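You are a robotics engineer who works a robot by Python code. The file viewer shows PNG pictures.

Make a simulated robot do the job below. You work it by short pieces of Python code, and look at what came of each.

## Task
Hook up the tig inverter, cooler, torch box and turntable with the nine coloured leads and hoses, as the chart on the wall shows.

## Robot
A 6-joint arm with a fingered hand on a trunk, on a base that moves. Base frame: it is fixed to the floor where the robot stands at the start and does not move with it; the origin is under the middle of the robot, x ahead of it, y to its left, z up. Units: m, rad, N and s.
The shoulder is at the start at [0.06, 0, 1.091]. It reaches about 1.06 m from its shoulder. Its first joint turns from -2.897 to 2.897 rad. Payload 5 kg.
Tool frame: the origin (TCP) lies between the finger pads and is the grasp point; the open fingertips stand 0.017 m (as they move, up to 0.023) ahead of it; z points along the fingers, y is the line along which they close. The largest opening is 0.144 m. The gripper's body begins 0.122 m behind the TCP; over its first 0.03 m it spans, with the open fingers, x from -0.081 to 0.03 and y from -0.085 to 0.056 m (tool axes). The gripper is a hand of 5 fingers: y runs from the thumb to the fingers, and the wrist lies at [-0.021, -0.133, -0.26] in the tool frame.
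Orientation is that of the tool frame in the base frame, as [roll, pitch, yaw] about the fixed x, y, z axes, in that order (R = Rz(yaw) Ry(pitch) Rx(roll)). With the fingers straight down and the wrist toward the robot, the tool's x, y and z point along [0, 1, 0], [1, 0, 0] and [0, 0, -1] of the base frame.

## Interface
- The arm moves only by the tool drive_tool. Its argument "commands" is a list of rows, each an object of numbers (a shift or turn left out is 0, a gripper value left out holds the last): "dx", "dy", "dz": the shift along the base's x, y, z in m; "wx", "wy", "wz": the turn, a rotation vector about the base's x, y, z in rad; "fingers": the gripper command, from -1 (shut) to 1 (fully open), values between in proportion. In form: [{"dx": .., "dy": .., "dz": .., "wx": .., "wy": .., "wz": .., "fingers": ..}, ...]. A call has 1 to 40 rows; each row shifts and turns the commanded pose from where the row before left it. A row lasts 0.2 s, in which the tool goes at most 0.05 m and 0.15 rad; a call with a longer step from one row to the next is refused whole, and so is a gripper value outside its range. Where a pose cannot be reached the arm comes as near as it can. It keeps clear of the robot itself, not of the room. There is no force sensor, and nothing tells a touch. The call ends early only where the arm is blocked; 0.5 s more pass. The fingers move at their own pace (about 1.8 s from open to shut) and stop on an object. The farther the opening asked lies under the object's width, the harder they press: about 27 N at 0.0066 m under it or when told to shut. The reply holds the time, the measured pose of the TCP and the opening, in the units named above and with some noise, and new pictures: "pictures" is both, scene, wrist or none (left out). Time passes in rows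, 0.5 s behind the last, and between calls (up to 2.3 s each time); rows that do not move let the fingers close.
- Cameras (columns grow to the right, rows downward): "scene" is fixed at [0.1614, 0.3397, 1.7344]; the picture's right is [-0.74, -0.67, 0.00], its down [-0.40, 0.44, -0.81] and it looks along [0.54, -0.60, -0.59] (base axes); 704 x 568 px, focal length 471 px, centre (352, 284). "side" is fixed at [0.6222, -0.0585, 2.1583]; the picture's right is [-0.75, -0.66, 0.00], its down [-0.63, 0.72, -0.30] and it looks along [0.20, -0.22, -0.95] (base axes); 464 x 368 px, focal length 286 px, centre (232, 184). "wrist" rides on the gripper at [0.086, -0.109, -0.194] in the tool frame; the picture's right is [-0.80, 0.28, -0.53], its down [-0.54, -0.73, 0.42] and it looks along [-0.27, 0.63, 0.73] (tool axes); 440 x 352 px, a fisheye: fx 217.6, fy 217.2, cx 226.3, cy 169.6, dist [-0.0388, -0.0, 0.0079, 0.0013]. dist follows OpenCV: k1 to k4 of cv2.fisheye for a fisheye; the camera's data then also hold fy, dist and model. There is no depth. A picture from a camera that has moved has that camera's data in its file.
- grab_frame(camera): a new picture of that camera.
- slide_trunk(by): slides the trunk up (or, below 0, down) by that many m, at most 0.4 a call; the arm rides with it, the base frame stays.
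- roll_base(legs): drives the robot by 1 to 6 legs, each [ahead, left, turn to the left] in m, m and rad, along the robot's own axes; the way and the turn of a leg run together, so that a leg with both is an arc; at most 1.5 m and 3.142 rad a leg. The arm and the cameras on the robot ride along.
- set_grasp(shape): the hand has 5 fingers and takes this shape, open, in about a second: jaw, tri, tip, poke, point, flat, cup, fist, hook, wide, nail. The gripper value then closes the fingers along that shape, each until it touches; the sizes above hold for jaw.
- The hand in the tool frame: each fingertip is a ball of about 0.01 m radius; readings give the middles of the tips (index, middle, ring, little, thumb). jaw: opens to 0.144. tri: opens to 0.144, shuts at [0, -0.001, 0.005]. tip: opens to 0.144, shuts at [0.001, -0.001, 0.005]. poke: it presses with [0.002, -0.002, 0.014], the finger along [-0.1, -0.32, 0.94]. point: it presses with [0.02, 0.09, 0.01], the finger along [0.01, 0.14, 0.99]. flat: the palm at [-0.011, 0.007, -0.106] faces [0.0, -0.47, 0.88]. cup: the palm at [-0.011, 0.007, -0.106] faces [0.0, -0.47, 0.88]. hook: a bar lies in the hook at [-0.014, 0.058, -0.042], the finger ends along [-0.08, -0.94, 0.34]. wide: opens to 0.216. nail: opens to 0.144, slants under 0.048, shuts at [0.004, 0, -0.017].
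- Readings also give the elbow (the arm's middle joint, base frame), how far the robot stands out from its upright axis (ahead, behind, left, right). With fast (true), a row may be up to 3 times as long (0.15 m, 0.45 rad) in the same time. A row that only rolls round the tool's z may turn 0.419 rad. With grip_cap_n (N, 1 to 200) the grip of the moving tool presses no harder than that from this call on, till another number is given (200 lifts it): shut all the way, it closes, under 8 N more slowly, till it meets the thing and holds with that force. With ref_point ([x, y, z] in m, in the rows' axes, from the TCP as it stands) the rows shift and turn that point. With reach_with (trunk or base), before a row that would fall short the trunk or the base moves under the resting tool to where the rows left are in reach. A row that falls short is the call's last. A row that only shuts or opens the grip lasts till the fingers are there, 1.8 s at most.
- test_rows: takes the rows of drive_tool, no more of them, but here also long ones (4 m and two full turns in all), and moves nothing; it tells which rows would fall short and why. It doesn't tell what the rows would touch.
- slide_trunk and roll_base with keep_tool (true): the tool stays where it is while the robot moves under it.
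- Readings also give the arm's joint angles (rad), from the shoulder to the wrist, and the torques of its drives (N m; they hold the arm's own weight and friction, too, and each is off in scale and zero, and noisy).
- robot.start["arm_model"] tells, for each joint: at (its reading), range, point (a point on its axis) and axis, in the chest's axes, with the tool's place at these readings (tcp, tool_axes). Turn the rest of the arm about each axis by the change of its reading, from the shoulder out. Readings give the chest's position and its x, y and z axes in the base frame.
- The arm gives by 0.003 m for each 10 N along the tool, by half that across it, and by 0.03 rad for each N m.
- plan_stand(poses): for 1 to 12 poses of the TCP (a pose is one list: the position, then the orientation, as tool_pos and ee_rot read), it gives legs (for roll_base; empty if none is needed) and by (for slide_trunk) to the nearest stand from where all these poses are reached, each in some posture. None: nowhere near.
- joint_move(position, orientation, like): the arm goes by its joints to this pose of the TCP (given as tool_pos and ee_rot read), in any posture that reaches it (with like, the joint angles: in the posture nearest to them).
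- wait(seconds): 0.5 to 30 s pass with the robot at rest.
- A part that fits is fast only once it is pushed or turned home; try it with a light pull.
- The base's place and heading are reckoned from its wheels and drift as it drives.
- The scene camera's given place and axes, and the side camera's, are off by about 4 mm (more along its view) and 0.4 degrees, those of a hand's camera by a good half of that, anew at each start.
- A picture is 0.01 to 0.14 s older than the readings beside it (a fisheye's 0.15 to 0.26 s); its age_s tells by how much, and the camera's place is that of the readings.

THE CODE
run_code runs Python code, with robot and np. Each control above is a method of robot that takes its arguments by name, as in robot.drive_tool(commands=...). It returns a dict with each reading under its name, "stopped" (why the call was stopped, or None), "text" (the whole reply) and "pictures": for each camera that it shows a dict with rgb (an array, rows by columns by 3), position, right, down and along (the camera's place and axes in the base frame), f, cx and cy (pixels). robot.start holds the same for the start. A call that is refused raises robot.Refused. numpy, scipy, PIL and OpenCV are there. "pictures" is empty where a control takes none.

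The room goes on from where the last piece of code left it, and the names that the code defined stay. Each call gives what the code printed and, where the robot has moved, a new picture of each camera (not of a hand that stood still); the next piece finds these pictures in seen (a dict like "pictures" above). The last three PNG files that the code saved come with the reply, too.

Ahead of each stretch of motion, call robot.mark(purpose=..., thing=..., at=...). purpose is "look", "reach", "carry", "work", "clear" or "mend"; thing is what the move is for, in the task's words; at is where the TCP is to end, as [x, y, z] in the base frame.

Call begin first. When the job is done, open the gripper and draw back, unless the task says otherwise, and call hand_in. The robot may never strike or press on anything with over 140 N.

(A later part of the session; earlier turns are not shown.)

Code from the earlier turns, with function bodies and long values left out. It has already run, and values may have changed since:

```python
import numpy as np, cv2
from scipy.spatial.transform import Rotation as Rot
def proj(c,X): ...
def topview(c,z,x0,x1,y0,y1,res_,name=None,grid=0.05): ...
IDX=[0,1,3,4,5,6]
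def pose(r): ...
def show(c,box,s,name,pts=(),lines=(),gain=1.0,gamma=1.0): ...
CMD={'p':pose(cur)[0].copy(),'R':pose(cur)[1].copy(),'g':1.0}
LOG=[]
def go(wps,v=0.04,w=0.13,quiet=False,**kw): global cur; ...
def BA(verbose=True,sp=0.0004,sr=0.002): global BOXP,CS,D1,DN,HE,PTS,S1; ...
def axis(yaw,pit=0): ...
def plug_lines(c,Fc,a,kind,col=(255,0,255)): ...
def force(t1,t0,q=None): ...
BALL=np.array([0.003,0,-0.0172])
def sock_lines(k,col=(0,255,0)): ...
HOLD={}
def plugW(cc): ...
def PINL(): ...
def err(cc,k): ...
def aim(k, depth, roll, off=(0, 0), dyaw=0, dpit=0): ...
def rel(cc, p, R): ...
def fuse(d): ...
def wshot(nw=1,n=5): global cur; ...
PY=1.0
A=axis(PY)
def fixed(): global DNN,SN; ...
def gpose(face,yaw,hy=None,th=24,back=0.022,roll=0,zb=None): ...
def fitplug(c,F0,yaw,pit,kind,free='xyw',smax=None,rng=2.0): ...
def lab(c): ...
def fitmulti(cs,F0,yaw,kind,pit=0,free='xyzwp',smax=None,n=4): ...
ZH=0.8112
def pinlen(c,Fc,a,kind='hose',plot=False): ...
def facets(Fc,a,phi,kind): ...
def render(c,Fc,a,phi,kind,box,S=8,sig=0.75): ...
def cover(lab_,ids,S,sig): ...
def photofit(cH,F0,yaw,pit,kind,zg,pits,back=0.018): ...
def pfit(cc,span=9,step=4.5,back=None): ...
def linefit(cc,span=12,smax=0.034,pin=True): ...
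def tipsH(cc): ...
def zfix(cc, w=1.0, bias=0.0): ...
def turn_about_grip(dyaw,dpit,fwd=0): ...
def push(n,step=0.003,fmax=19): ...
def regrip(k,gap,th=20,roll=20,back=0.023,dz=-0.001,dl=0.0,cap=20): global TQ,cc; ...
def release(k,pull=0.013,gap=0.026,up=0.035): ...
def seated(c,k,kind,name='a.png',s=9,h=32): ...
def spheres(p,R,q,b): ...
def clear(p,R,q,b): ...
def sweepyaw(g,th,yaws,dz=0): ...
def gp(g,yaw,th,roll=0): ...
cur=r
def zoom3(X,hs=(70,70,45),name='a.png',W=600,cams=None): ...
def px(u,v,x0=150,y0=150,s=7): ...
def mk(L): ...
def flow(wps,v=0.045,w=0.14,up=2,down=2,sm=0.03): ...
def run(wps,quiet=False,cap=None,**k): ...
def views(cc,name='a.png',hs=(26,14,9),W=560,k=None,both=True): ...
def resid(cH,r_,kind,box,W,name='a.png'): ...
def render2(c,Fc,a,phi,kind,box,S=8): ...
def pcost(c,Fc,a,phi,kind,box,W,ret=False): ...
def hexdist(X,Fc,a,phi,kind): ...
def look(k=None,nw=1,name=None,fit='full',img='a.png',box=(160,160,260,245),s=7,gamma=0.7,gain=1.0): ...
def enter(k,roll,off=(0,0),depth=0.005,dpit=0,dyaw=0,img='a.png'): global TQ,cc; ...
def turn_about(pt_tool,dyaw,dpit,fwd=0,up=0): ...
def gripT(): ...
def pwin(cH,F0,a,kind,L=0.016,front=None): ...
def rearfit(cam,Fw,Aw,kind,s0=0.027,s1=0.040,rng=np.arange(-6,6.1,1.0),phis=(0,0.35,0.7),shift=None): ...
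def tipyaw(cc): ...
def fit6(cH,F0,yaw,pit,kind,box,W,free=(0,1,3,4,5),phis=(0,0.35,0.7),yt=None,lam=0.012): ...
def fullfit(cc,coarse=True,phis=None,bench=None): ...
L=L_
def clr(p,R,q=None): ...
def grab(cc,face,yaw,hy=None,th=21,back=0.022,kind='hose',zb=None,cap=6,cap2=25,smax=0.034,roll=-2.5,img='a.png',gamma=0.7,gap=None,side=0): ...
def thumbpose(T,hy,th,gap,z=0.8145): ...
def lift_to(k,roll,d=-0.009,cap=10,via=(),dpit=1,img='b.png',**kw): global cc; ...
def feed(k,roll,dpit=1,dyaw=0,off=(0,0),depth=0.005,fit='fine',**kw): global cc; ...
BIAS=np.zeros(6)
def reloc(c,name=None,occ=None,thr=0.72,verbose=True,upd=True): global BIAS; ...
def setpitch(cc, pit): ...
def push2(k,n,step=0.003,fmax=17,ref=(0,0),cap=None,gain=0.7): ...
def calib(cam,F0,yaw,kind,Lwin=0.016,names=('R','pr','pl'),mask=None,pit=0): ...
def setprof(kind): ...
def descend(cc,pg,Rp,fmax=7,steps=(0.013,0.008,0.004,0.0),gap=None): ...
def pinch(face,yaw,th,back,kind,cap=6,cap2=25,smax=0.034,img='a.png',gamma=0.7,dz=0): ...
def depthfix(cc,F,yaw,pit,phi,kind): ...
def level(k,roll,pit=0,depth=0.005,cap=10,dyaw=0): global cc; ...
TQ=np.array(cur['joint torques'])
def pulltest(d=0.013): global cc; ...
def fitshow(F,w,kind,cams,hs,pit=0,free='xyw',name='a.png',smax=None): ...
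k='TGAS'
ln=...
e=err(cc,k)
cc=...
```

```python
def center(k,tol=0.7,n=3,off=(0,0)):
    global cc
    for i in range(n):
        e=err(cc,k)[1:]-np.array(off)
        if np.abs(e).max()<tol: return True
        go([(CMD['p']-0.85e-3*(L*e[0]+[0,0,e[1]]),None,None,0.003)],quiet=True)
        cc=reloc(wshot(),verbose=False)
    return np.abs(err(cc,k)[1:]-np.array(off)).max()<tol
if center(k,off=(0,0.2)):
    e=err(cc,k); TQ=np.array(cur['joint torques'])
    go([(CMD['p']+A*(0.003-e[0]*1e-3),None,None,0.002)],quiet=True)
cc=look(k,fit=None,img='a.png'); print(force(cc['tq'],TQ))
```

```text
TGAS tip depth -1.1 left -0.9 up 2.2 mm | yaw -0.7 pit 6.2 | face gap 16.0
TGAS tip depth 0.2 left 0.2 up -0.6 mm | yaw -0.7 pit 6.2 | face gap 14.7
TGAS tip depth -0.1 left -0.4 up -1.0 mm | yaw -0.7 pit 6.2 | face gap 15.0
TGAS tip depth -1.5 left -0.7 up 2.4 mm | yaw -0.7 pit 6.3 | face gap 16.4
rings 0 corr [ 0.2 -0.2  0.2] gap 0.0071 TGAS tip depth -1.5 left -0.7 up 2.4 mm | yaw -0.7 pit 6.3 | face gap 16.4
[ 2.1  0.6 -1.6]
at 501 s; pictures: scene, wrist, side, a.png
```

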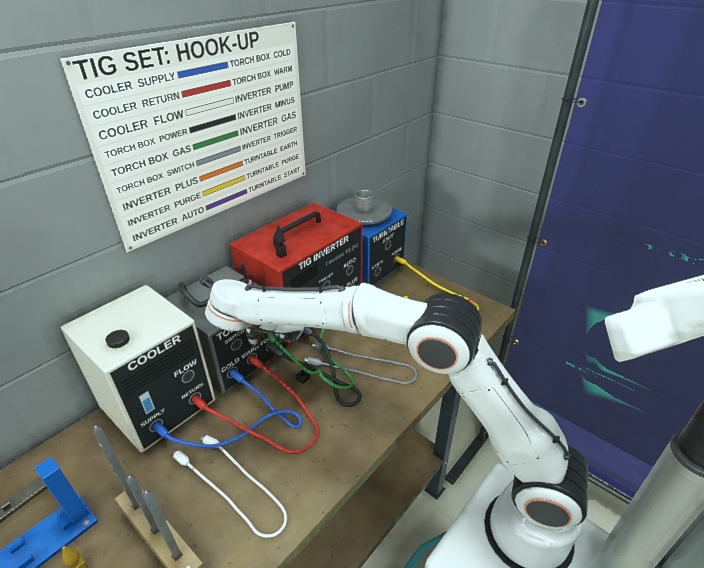

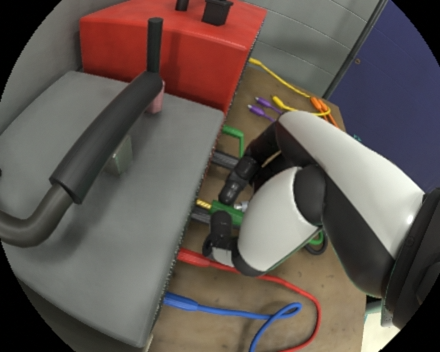

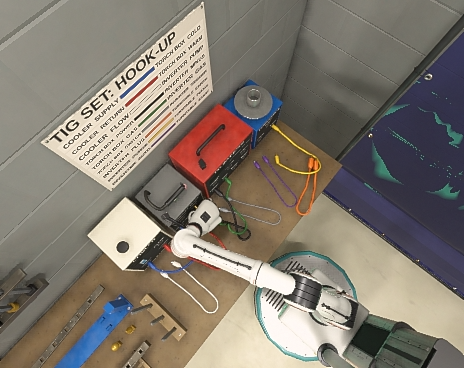

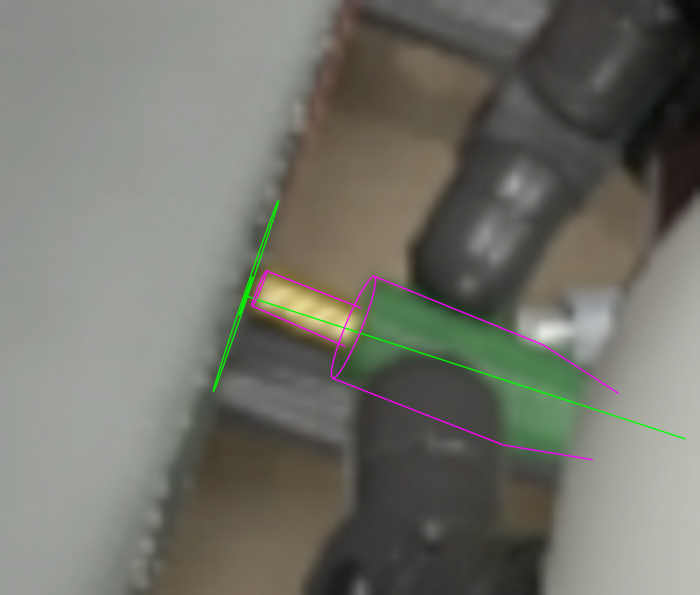

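```python
for t,c,p,g in LOG[-34:]: print('%.1f'%t,np.round(c*1e3,1),np.round((p-c)*1e3,1),g)
p,R=pose(cur); print(np.round((p-CMD['p'])*1e3,1), np.degrees(Rot.from_matrix(R@CMD['R'].T).as_rotvec()))
```

```text
460.2 [ 586.3 -386.8  811.3] [0.3 4.8 0.6] 0.0261
461.0 [ 586.3 -386.8  802.3] [ 1.7  6.4 -0.9] 0.0261
461.5 [ 586.3 -386.8  797.3] [ 1.4  6.1 -1.3] 0.0261
463.0 [ 586.3 -386.8  797.3] [ 1.6  6.1 -0.8] 0.012
463.7 [ 586.3 -386.8  797.3] [ 1.6  6.1 -0.8] 0.0093
467.6 [ 898.4 -373.6  846.1] [ 2.3  3.4 -3.3] 0.0091
468.7 [ 907.7 -372.5  849.5] [ 2.4  3.6 -3.3] 0.0091
470.2 [ 911.8 -371.2  848.8] [ 1.4  3.3 -2. ] 0.0091
470.8 [ 918.3 -371.1  848.8] [ 2.   4.5 -1. ] 0.009
472.1 [ 921.3 -371.7  848.6] [ 0.1  5.  -1. ] 0.0074
472.7 [ 924.3 -372.1  848.4] [ 0.5  4.6 -0.6] 0.007
473.2 [ 927.3 -371.9  848.1] [-2.8  5.6 -0. ] 0.007
473.7 [ 930.3 -372.5  847.6] [-2.3  4.2 -0. ] 0.0071
474.2 [ 933.3 -371.7  847.5] [-3.5  4.8  1.1] 0.0075
474.9 [ 936.3 -371.9  846.7] [-3.2  5.5  0.8] 0.0078
475.5 [ 939.3 -372.3  846.6] [-4.7  3.1  2.1] 0.0084
476.8 [ 926.3 -372.6  846.6] [5.6 5.3 1.6] 0.0071
478.0 [ 930.3 -372.5  846.6] [1.1 4.8 2. ] 0.0097
479.0 [ 903.6 -373.9  876.1] [ 1.2  6.2 -0.7] 0.0264
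482.4 [672.   13.9 828.4] [1.4 3.6 1. ] 0.0267
483.9 [671.8   9.1 805.3] [ 1.9  3.8 -1.2] 0.0267
484.3 [671.8   9.1 797.3] [0.8 4.1 0.6] 0.0267
485.0 [671.8   9.1 793.3] [0.2 3.7 0.9] 0.0265
486.5 [671.8   9.1 793.3] [-0.   3.9  0.5] 0.0113
487.2 [671.8   9.1 793.3] [1.1 5.1 0.3] 0.0103
490.9 [ 893.9 -170.6  918.6] [ 1.7  4.7 -0.7] 0.0089
492.0 [ 900.6 -171.2  921. ] [0.6 5.1 0.1] 0.0086
493.3 [ 905.1 -171.8  919.5] [0.9 5.2 0. ] 0.0086
494.2 [ 911.6 -171.7  919.5] [ 0.5  6.  -0.3] 0.0085
495.3 [ 910.1 -171.1  921.3] [ 1.7  6.1 -0.8] 0.0069
496.4 [ 910.1 -172.3  923.4] [1.7 5.3 0.4] 0.0068
497.5 [ 910.1 -171.5  921.7] [ 3.2  6.  -2. ] 0.0068
498.4 [ 910.1 -171.7  922.4] [ 2.2  5.  -2.2] 0.0071
499.5 [ 910.1 -171.4  923.4] [1.6 4.3 0.3] 0.0071
[1.6 4.4 0.3] [ 0.288   0.1227 -0.263 ]
at 501 s; pictures: none, as the robot has not moved
```

```python
p0=CMD['p'].copy()
go([(p0+[-0.002,-0.0003,-0.0016],None,None,0.003),(p0+[0.0056,-0.0002,-0.0016],None,None,0.002)],quiet=True)
cc=look(k,fit=None,img='a.png'); print(force(cc['tq'],TQ))
```

```text
rings 0 corr [ 0.2 -0.2  0.2] gap 0.0071 TGAS tip depth 3.8 left -0.0 up 1.1 mm | yaw -0.6 pit 6.2 | face gap 11.2
[-1.3  0.9 -2.3]
at 502 s; pictures: scene, wrist, side, a.png
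```

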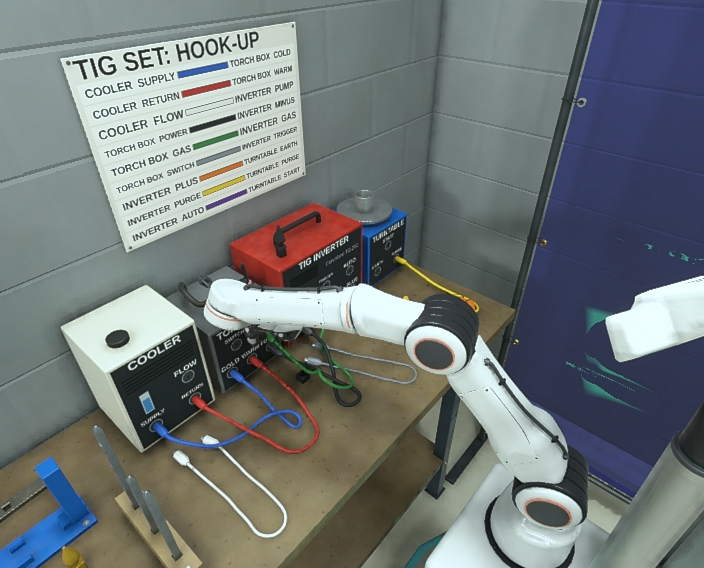

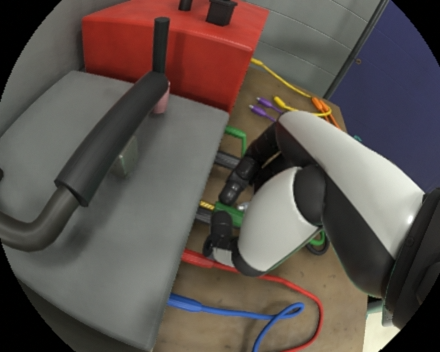

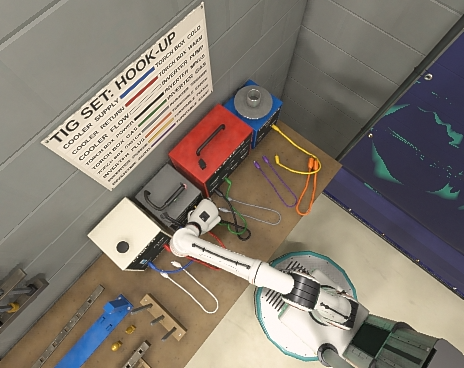

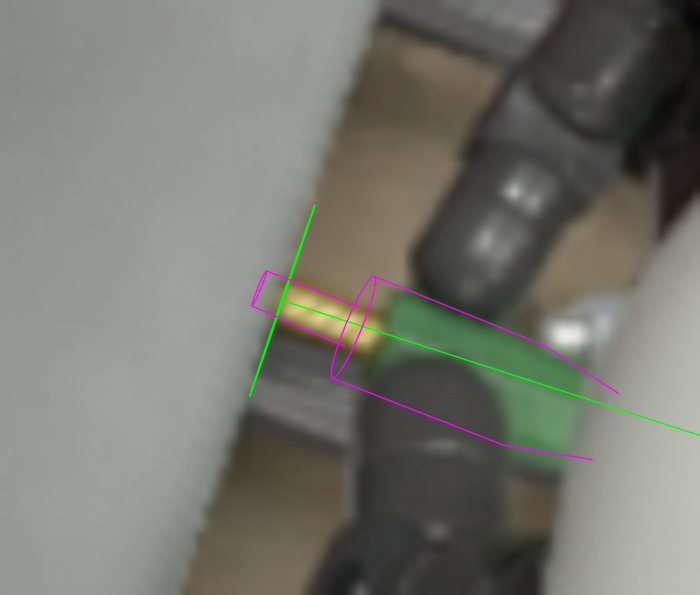

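```python
a_=axis(HOLD['yaw'],HOLD['pit']); HOLD.update(F=HOLD['F']-a_*0.0035,back=HOLD['back']-0.0035)
G=np.array([0.648,-0.035,0.8165]); q0=np.array(cur['joint angles'])
for g_,w_ in (([0.635,-0.12,0.8165],35),([0.635,-0.06,0.8165],35),([0.66,-0.0,0.8165],35)):
    q,e,km,d=clr(*gp(g_,w_,19,-2.5)); print(g_,q[IDX].round(2),e,km,d)
p,R=pose(cur); print(p+R@BALL)
```

```text
[0.635, -0.12, 0.8165] [-0.61 -0.13  2.53 -1.36  0.91  2.3 ] 1.5239979777083648e-07 cam-file 253
[0.635, -0.06, 0.8165] [-0.75 -0.02  2.42 -1.33  1.02  2.32] 4.871366725321069e-10 cam-file 197
[0.66, -0.0, 0.8165] [-0.82  0.13  2.24 -1.3   1.08  2.3 ] 2.613442993171068e-09 cam-file 132
[ 0.9143 -0.1656  0.9399]
at 502 s; pictures: none, as the robot has not moved
```

```python
G=np.array([0.637,-0.045,0.8175])
robot.mark(purpose='mend',thing='green plug, set down to grip anew',at=gp(G,35,20,-2.5)[0].tolist())
run([(CMD['p']-A*0.02,None,-1,0.015),gp([0.82,-0.145,0.935],8,20,0)+(None,0.03),gp([0.70,-0.08,0.885],28,20,-1)+(None,0.03),gp(G+[0.003,0,0.025],35,20,-2.5)+(None,0.025),gp(G-[0.001,0.004,0],35,20,-2.5)+(None,0.008)],up=3,down=1,sm=0.015)
cc=look(None,fit=None,img='b.png')
```

```text
rows 18 ikerr 0.0000 jump 0.15 marg 0.16 qend [-0.78 -0.01  2.4  -1.33  1.03  2.35] clear {'thumb-torch': 29}
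t507.0 tcp [ 0.6398 -0.0431  0.8001] err mm [ 0.9  4.8 -0.2] rot [ 0.2  0.1 -0.3] gap 0.0064 q [-0.78  0.    2.39 -1.33  1.03  2.35]
rings 7 corr [ 0.2 -0.2  0.3] gap 0.0064
at 508 s; pictures: scene, wrist, side, b.png
```

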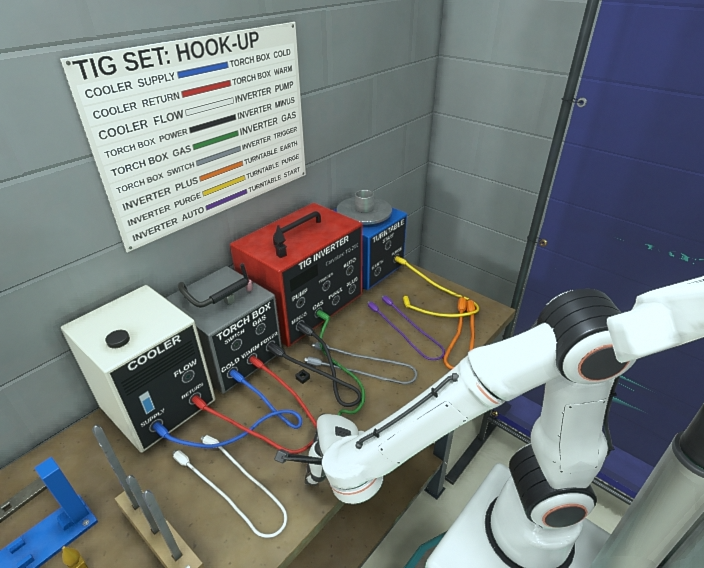

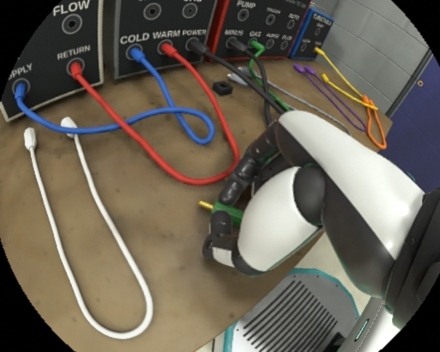

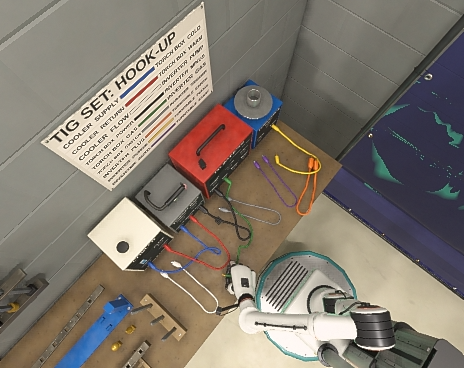

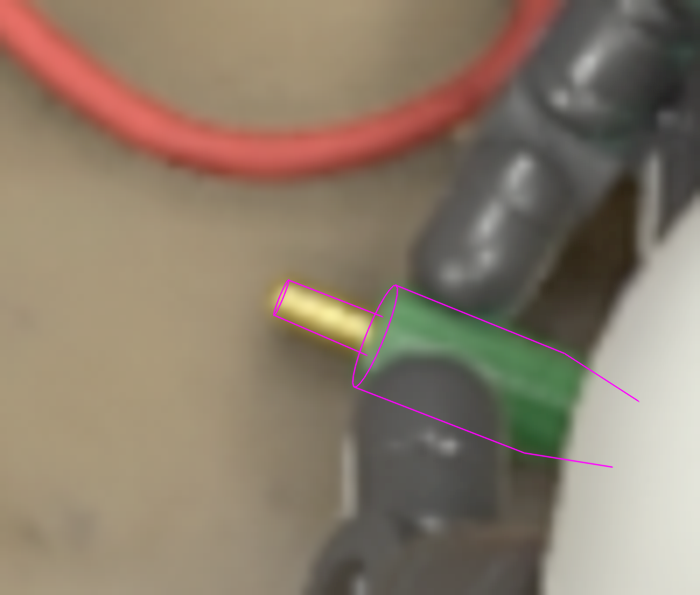

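```python
fixed()
for kk,kind in (('SUPPLY','hose'),('RETURN','hose'),('COLD','hose'),('WARM','hose'),('POWER','power'),('MINUS','power'),('IGAS','hose'),('TPURGE','hose')):
    f=fitmulti([DNN],PTS[kk],PY,kind,free='y',n=2,smax=0.028); f2=fitmulti([SN],PTS[kk],PY,kind,free='y',n=2,smax=0.028); print(kk,np.round((f[0]-PTS[kk])[1]*1e3,2),round(f[3],2),'| scene',np.round((f2[0]-PTS[kk])[1]*1e3,2),round(f2[3],2))
Hs=dict(HOLD); fullfit(cc,True); print(plugW(cc)); T=cc['tp']+cc['tips'][[0,4]]@cc['tR'].T; print(T, force(cc['tq'],TQ))
views(cc)
```

```text
SUPPLY 0.91 5.12 | scene -0.63 5.04
RETURN 0.86 4.85 | scene 0.34 5.46
COLD 1.81 4.89 | scene -0.14 5.69
WARM 1.29 4.87 | scene 0.47 5.8
POWER -1.18 3.66 | scene -0.12 3.82
MINUS -3.88 3.81 | scene 1.45 4.02
IGAS 1.79 5.05 | scene -0.18 5.96
TPURGE 1.25 7.37 | scene -0.43 7.65
fit 2.08 F [10.   2.5 13.6] yaw 2.4 (tips 2.7) pit 6.3 phi 16 contact [7.4 7.5] back 11.6 sink 4.1
(array([ 0.6462, -0.0348,  0.8135]), array([0.7933, 0.6021, 0.0906]))
[[ 0.6456 -0.0537  0.8154]
 [ 0.6271 -0.0293  0.8177]] [-21.8  -6.2  39.4]
at 508 s; pictures: a.png
```

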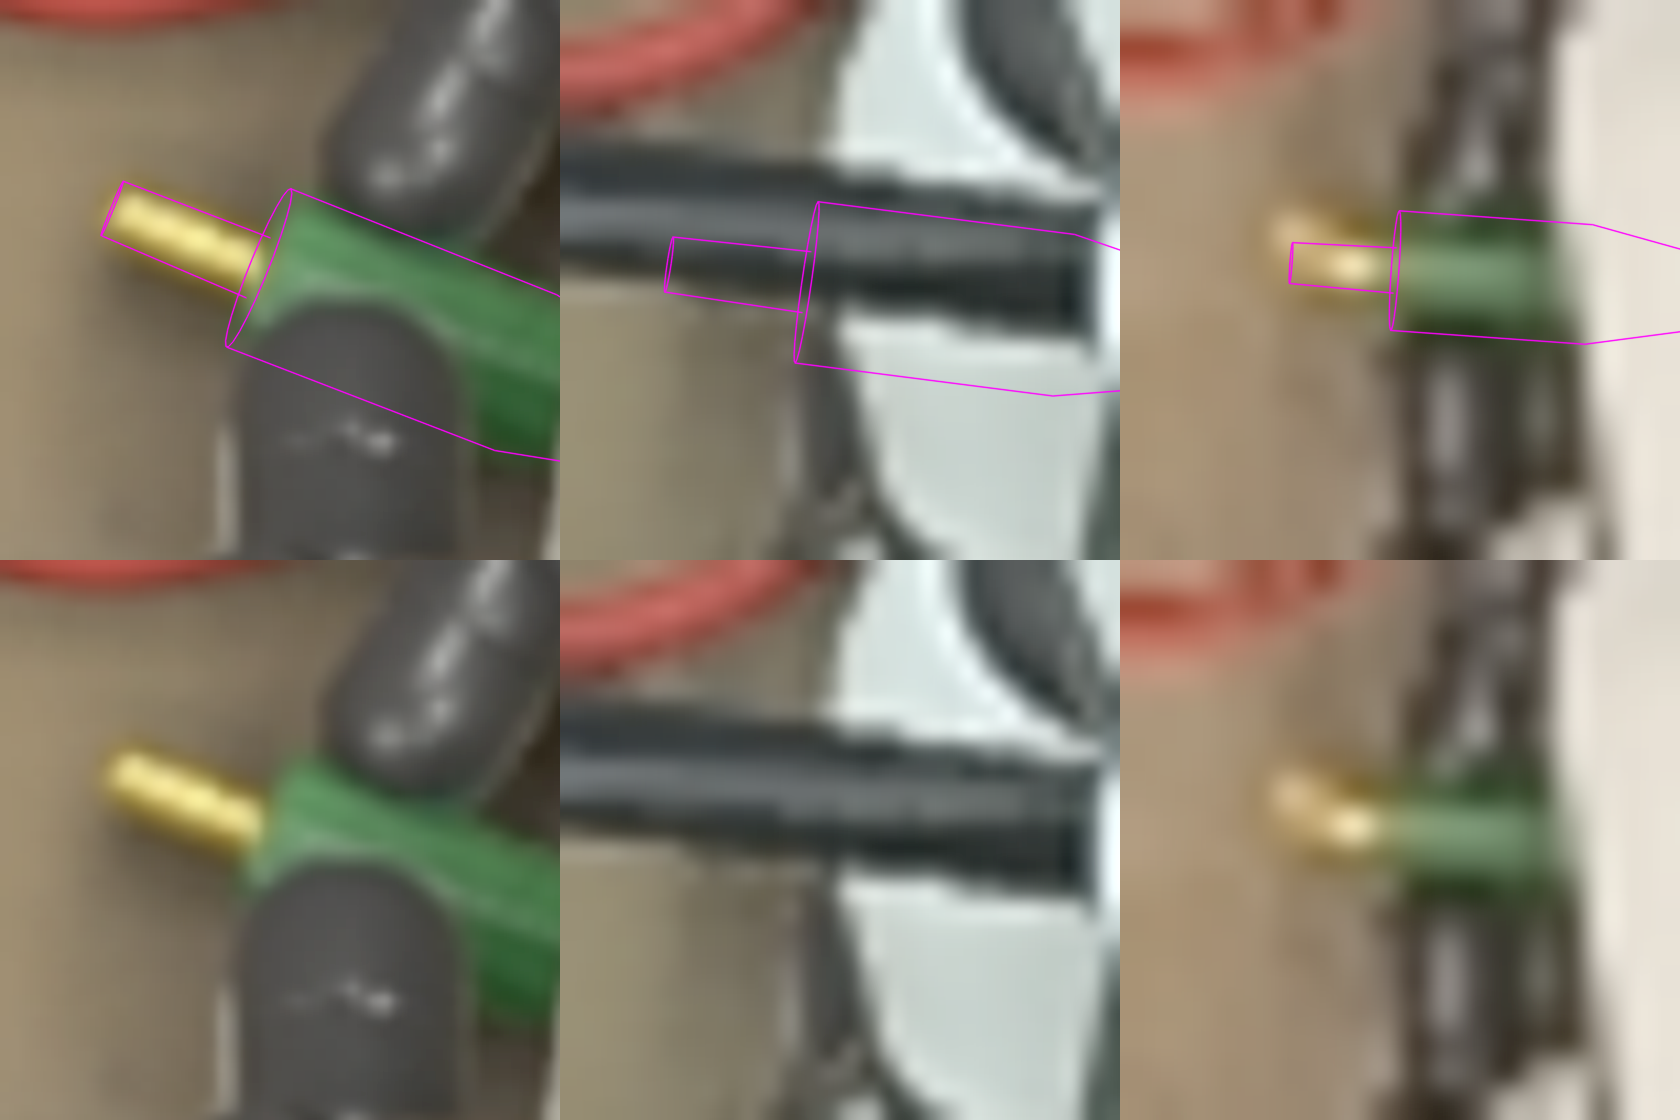

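```python
go([(None,None,0.024)],quiet=True)
cc=reloc(wshot(),verbose=False)
f1=max([fitplug(cc,np.array([0.646,-0.036,ZH]),w_,0,'hose',smax=0.034,rng=2.5) for w_ in (25,35,45)],key=lambda f:f[3]); print(f1)
show(cc,(150,150,280,270),6,'a.png',lines=plug_lines(cc,f1[0],axis(f1[1]),'hose'),gamma=0.7); fixed()
topview(DNN,ZH,0.52,0.98,-0.45,0.1,0.0006,'b.png'); topview(SN,ZH,0.52,0.98,-0.45,0.1,0.0006,'c.png');
```

```text
(array([ 0.6465, -0.0356,  0.8112]), np.float64(35.728633459016685), 0.0, np.float64(4.8412956771120195))
at 510 s; pictures: scene, wrist, side, a.png, b.png, c.png
```

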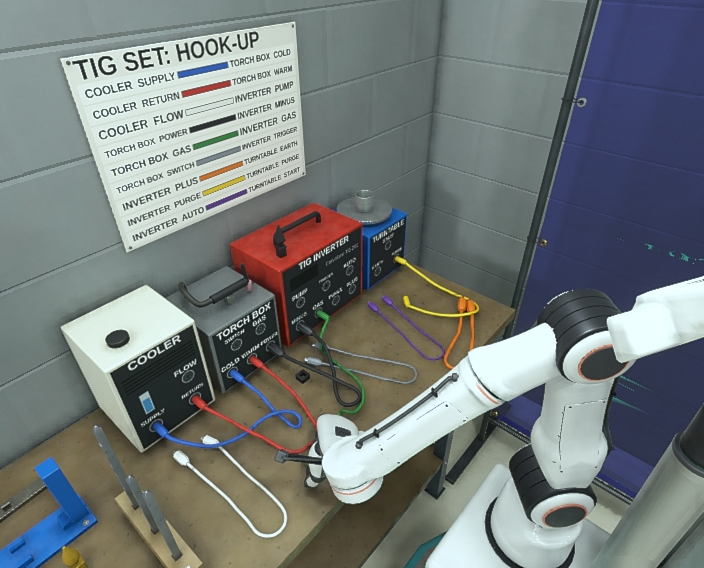

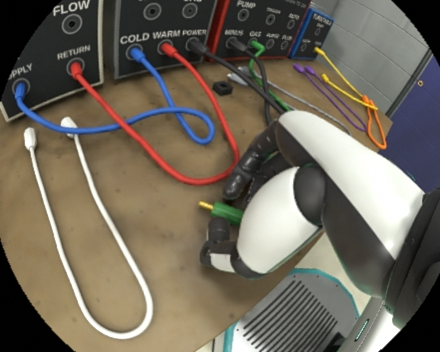

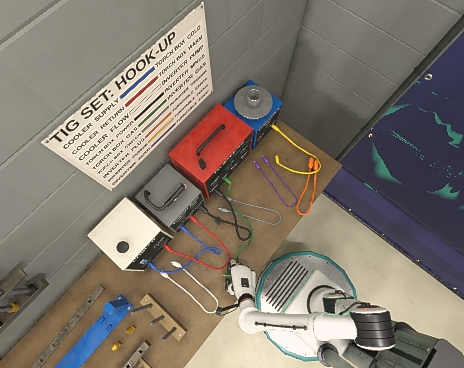

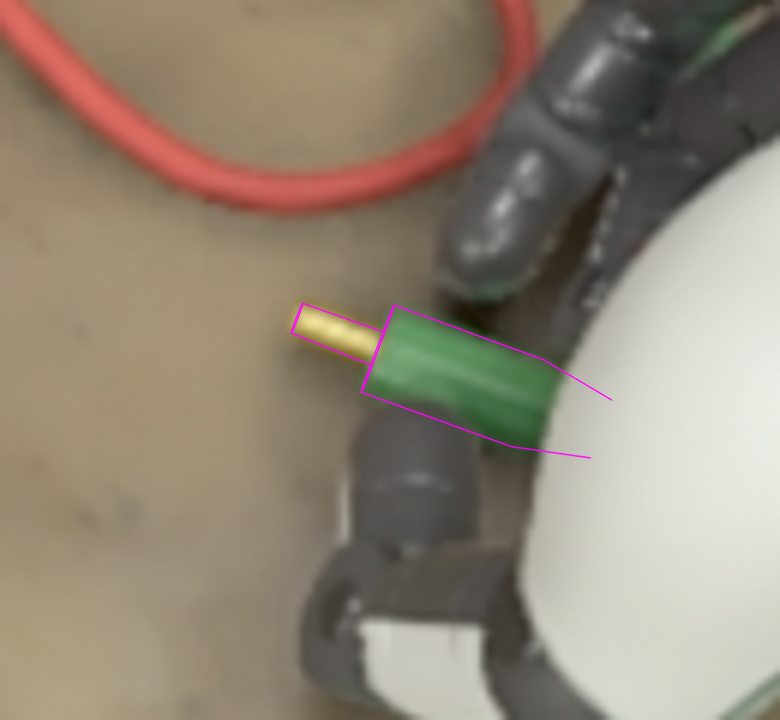

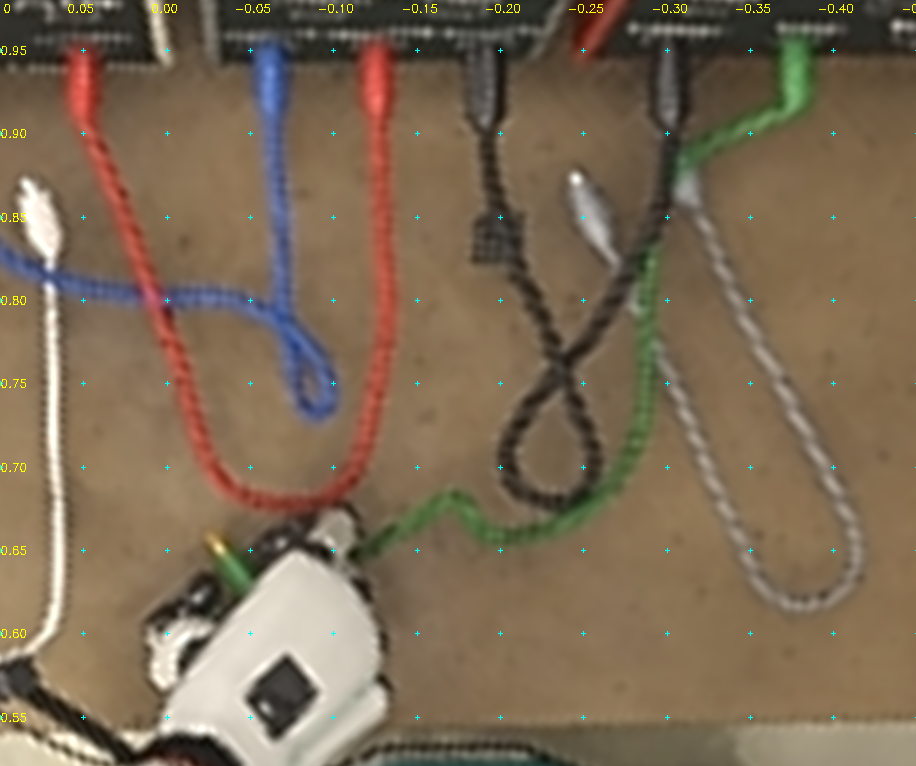

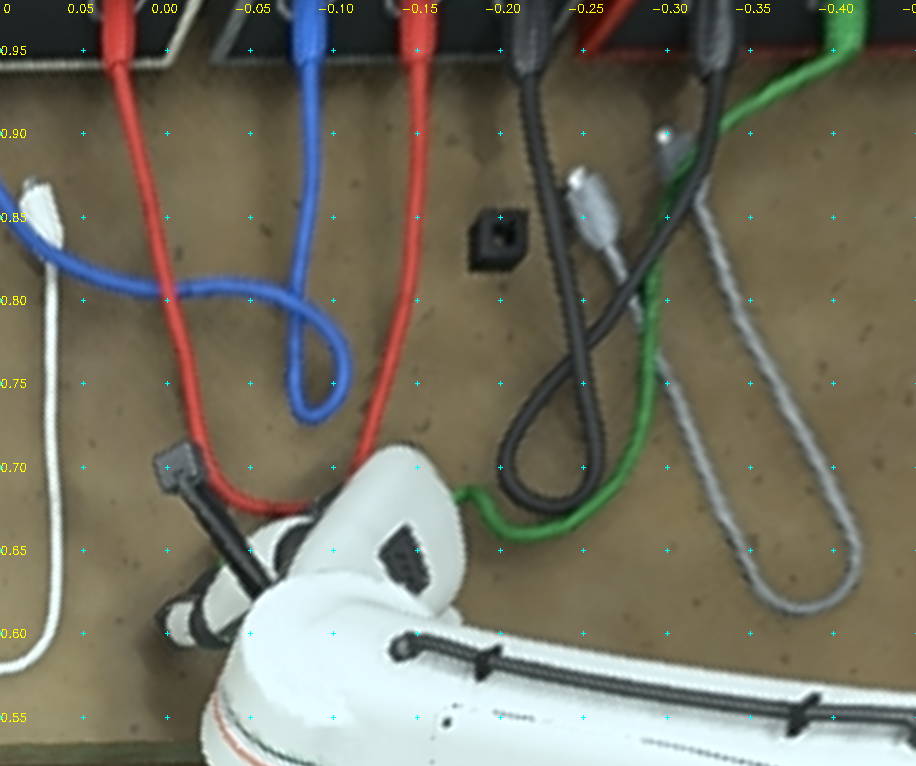

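```python
FN,wN=f1[0],35.7; th=22
pg,Rp=gpose(FN,wN,33,th,0.0225,-2.5,0.8100); pg=pg-0.002*axis(wN+90)
descend(cc,pg,Rp,steps=(0.003,0.0))
cc=pinch(FN,wN,th,0.022,'hose',cap2=22)
def pinimg(cc):
    # where the pin tip and face are in the wrist picture, for comparing later
    Fw,Aw=plugW(cc); return proj(cc,Fw+Aw*PINL()),proj(cc,Fw)
print(pinimg(cc)); HB=dict(HOLD); CB=cc
```

```text
[-0.4 -0.8  1.8] [0.8131 0.8126]
[-3.4  0.4  7.8] [0.8121 0.811 ]
gap 0.0112 0.0097 tips z [0.813  0.8127]
bench: dz bias 0.0 dyaw -2.7
bench: dz bias 0.0 dyaw -2.7
fit 2.70 F [17.9  2.9 16.7] yaw 1.1 (tips 3.8) pit 0.2 phi 28 contact [7.4 7.5] back 20.2 sink 1.6
(array([191.9473, 198.8719]), array([205.6422, 203.8935]))
at 514 s; pictures: scene, wrist, side, a.png
```

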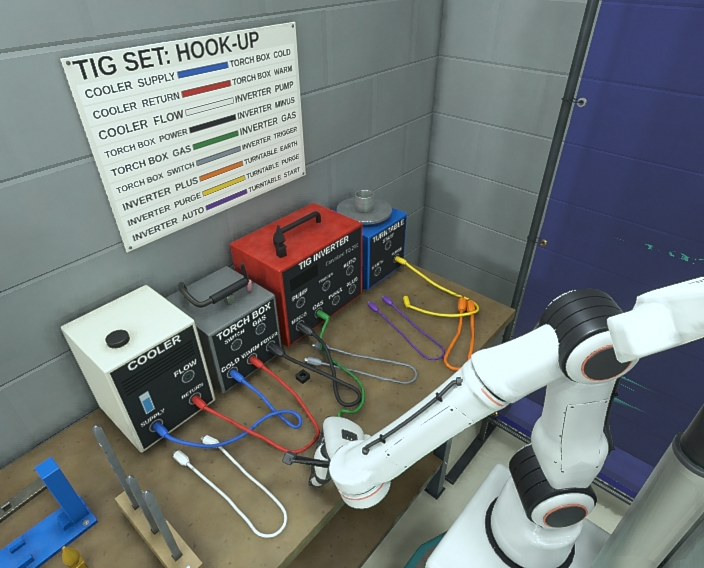

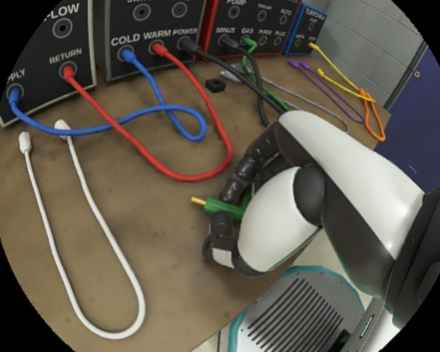

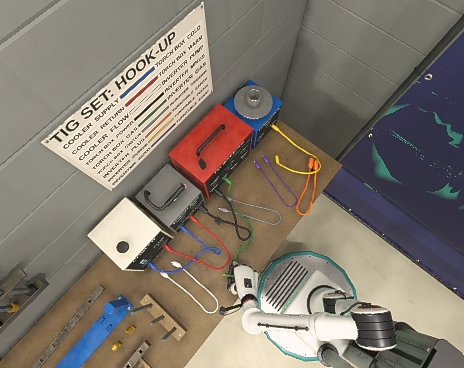

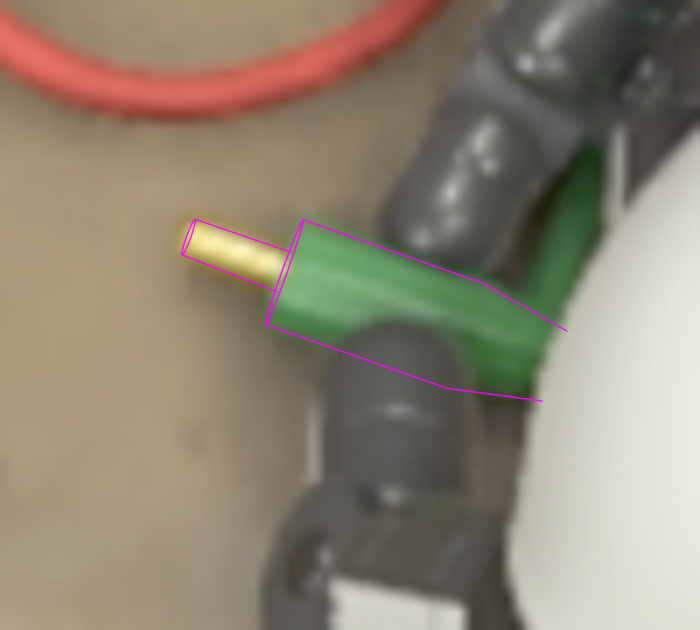

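```python
k='TGAS'; roll=20; HOLD.update(zb=0.0005,dyaw=-2.7)
q0=np.array(cur['joint angles']); print([ (r_,)+clr(*aim(k,PINL()+0.005,r_))[2:] for r_ in (10,20,25)])
lift_to(k,roll,d=-0.012,cap=12,via=[gp([0.635,-0.05,0.855],32,22,0)+(None,0.02),gp([0.70,-0.09,0.915],24,22,6)+(None,0.035),gp([0.82,-0.145,0.935],8,22,14)+(None,0.035)],dpit=0,zo=0.0,thing='other plug of the green hose',fit=None)
print(pinimg(cc)); fullfit(cc); err(cc,k); print(pinimg(cc)); fixed(); views(cc,k=k)
```

```text
[(10, 'thumb-torch', 21), (20, 'thumb-torch', 22), (25, 'thumb-torch', 22)]
rings 1 corr [-0.3  0.3  0.2] gap 0.0074 TGAS tip depth -11.3 left 0.1 up -1.9 mm | yaw -0.0 pit 0.2 | face gap 26.3
(array([191.947 , 198.8726]), array([205.6418, 203.8942]))
fit 3.31 F [18.3  3.  13.6] yaw 0.7 (tips 2.7) pit -0.4 phi 19 contact [6.9 7.1] back 21.0 sink 3.0
TGAS tip depth -10.9 left 1.1 up -4.9 mm | yaw -0.2 pit -0.5 | face gap 25.9
(array([191.4125, 200.2206]), array([204.9173, 205.2028]))
at 518 s; pictures: scene, wrist, side, b.png, a.png
```

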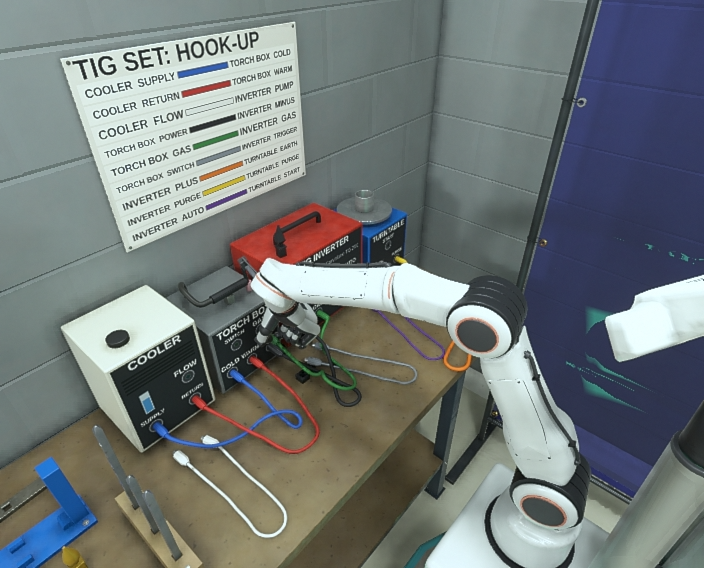

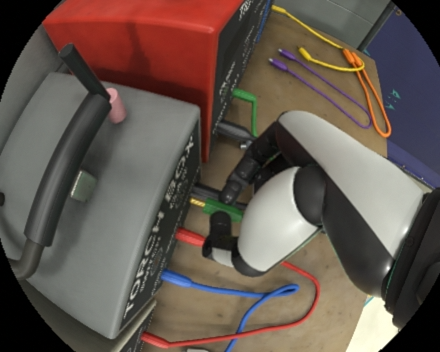

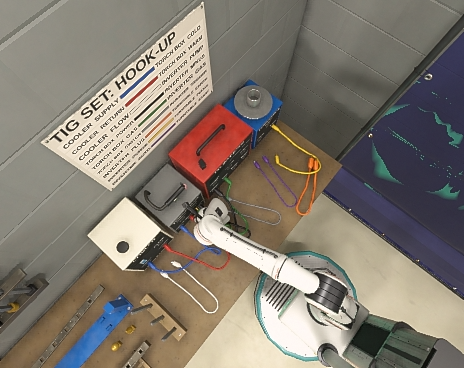

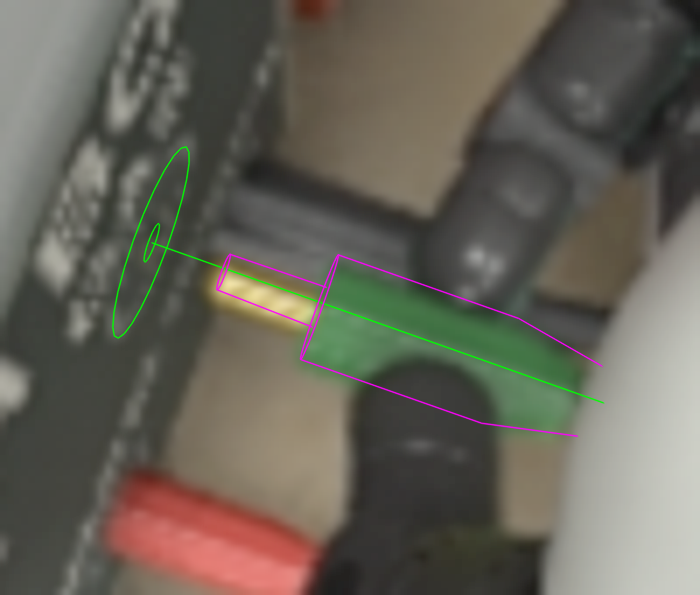

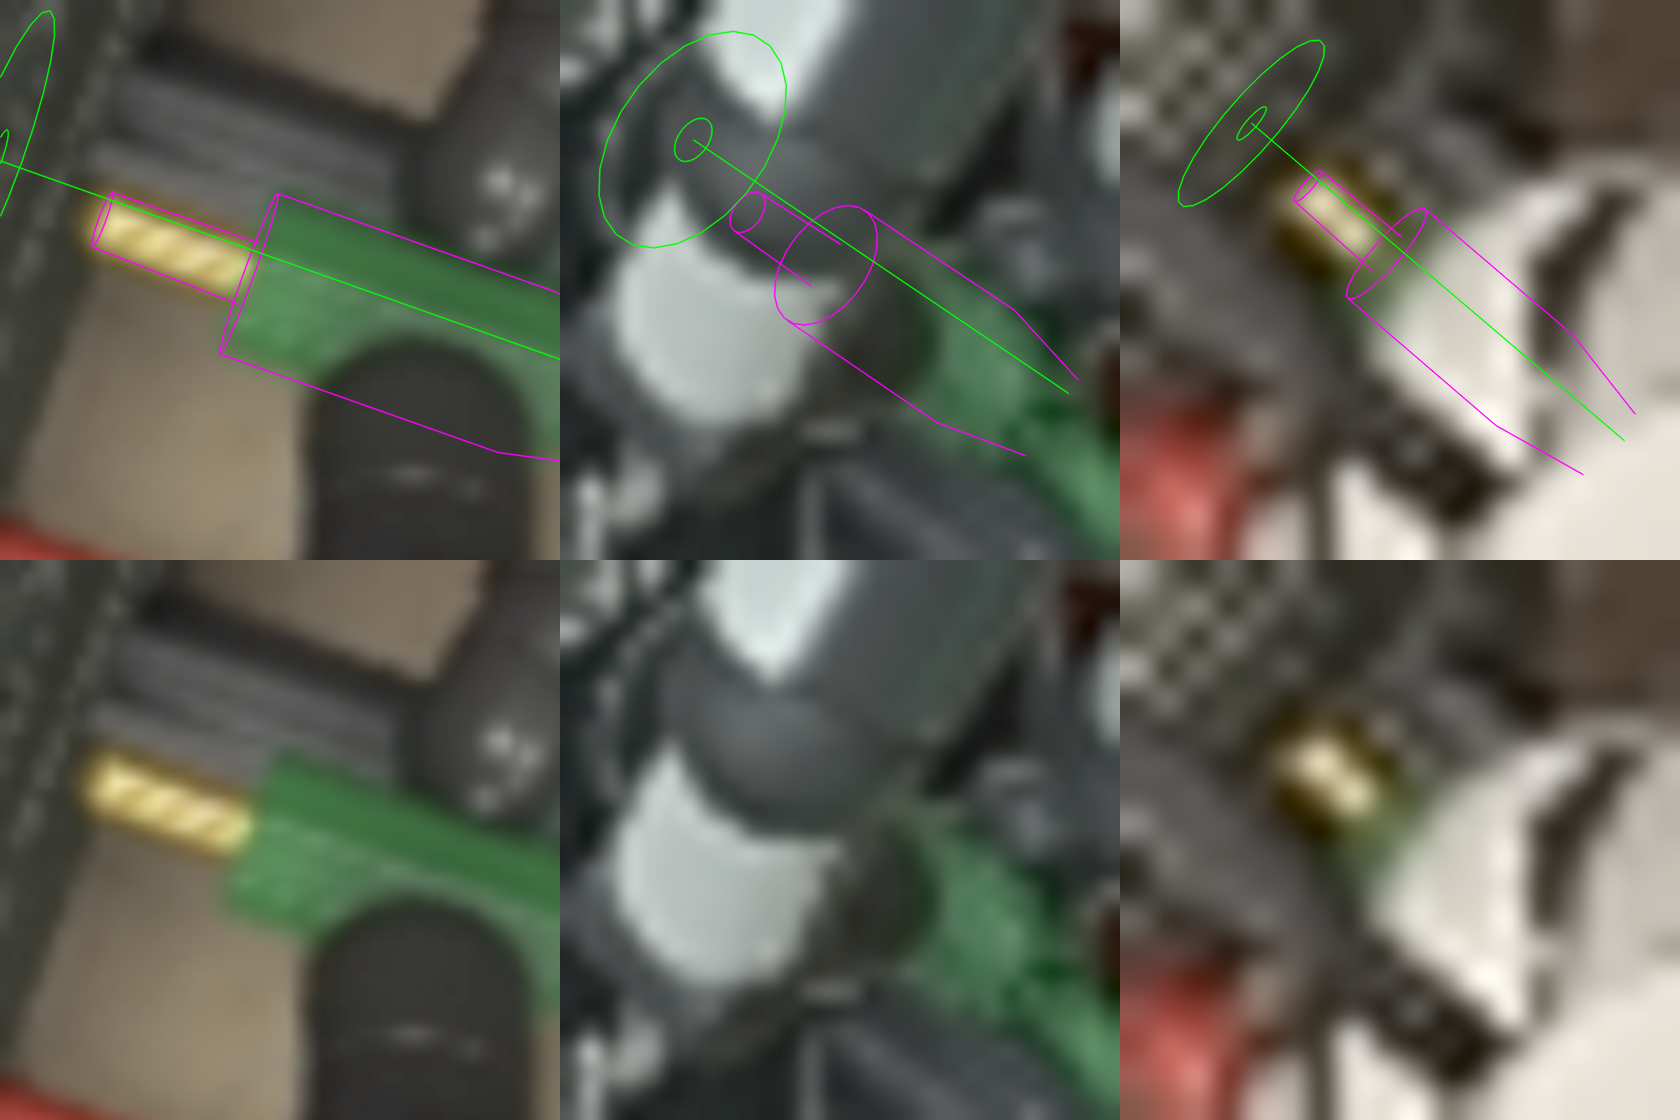

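```python
HOLD['zb']=0.0018; fullfit(cc,False,(HOLD['phi'],)); err(cc,k)
go([rel(cc,*aim(k,-0.005,roll,dpit=0))+(None,0.006)],quiet=True)
cc=look(k,fit='fine',img='b.png'); fixed(); views(cc,k=k,both=False); print(np.round((pose(cur)[0]-CMD['p'])*1e3,1))
```

```text
fit 3.31 F [18.4  2.4 12.4] yaw 0.8 (tips 2.7) pit -0.2 phi 20 contact [7.  7.1] back 21.1 sink 4.2
TGAS tip depth -10.8 left 0.9 up -6.2 mm | yaw -0.2 pit -0.4 | face gap 25.8
rings 0 corr [ 0.2 -0.   0.2] gap 0.0065 fit 2.37 F [18.6  1.5 10.8] yaw -1.2 (tips 1.0) pit 2.6 phi 18 contact [7.2 7.3] back 20.5 sink 7.0
TGAS tip depth -4.8 left -0.9 up -3.2 mm | yaw -3.0 pit 1.6 | face gap 19.8
[ 2.   5.9 -2.1]
at 519 s; pictures: scene, wrist, side, b.png, a.png
```

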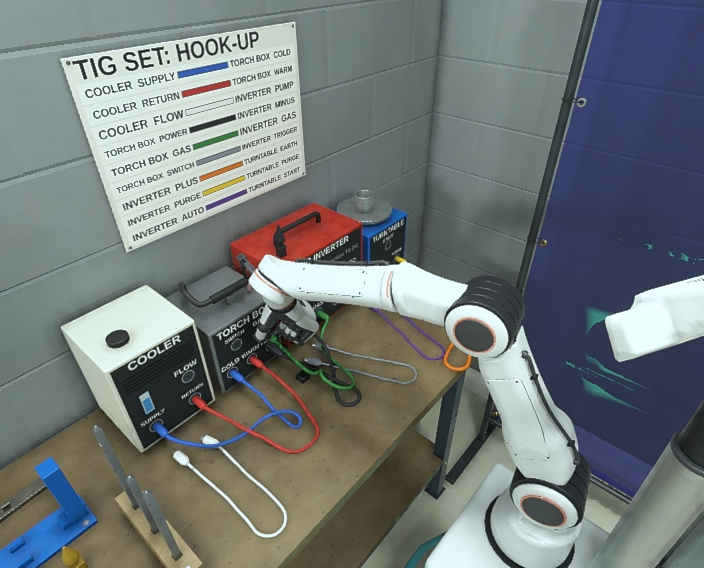

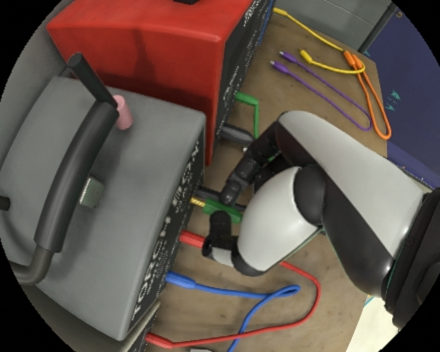

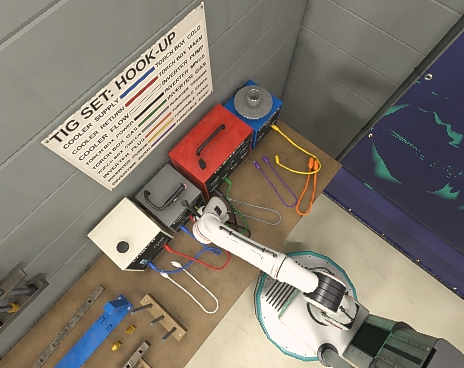

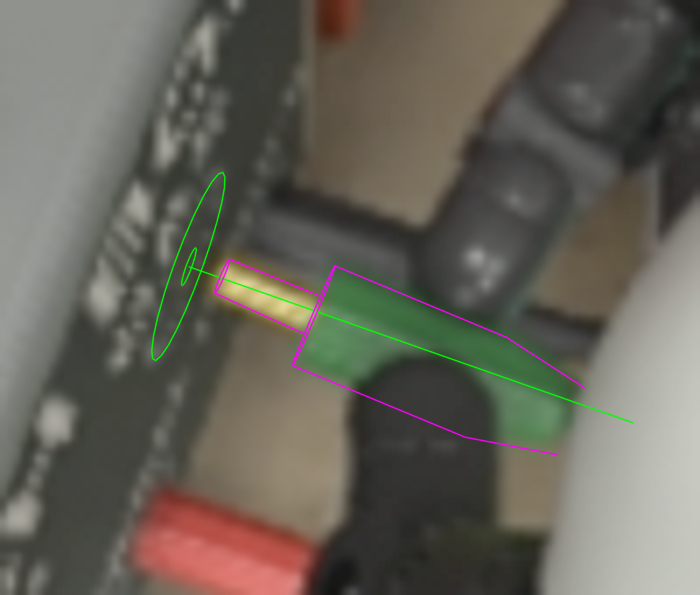

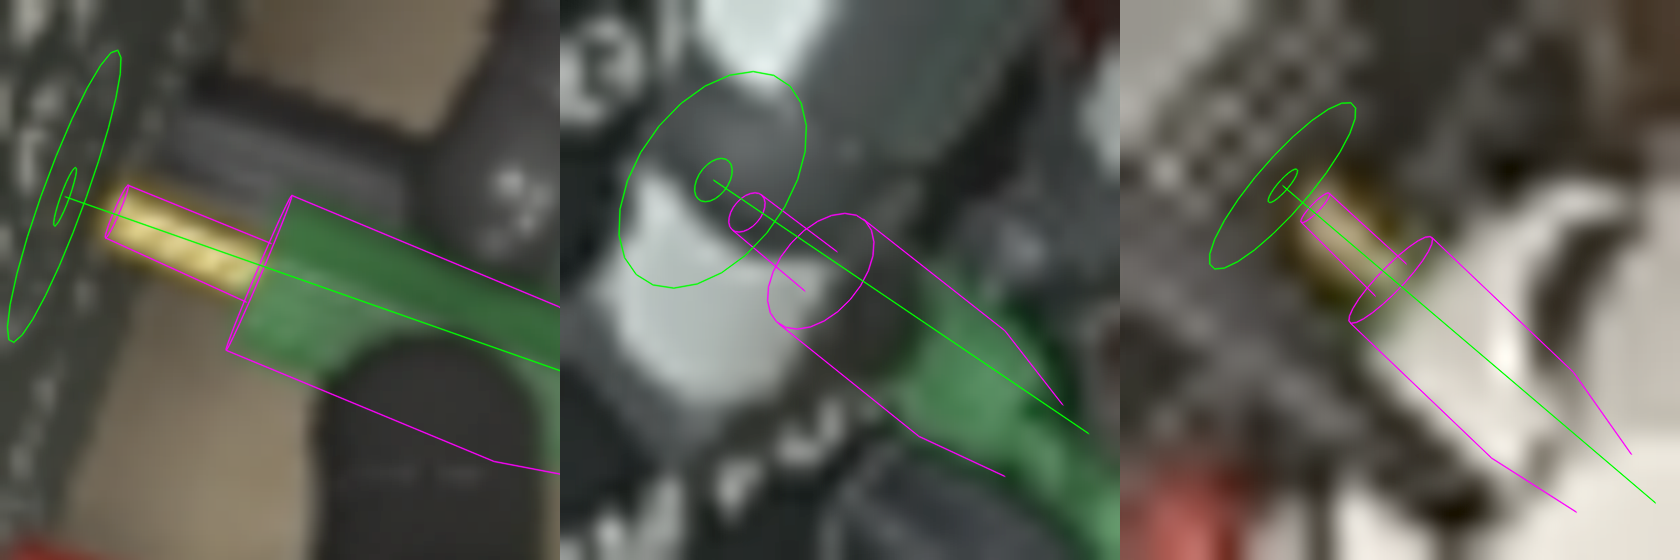

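```python
robot.mark(purpose='work',thing='green plug into torch box GAS',at=(CMD['p']+A*0.022).tolist())
HOLD['zb']=0.0004; fullfit(cc,False,(HOLD['phi'],)); e=err(cc,k); TQ=np.array(cur['joint torques'])
p0=CMD['p']-L*e[1]*1e-3+[0,0,-e[2]*1e-3]
go([(p0+A*0.0015,None,None,0.003),(p0+A*0.0088,None,None,0.0025)],quiet=True)
cc=look(k,fit=None,img='a.png'); print(force(cc['tq'],TQ))
```

```text
fit 2.37 F [18.4  2.1 12.1] yaw -1.3 (tips 1.0) pit 1.6 phi 17 contact [7.1 7.3] back 20.5 sink 5.4
TGAS tip depth -5.0 left -0.7 up -2.0 mm | yaw -2.8 pit 0.6 | face gap 20.0
rings 0 corr [ 0.2 -0.   0.2] gap 0.007 TGAS tip depth 4.2 left -0.6 up 1.0 mm | yaw -2.8 pit 0.6 | face gap 10.8
[-0.5  0.5 -1.1]
at 521 s; pictures: scene, wrist, side, a.png
```

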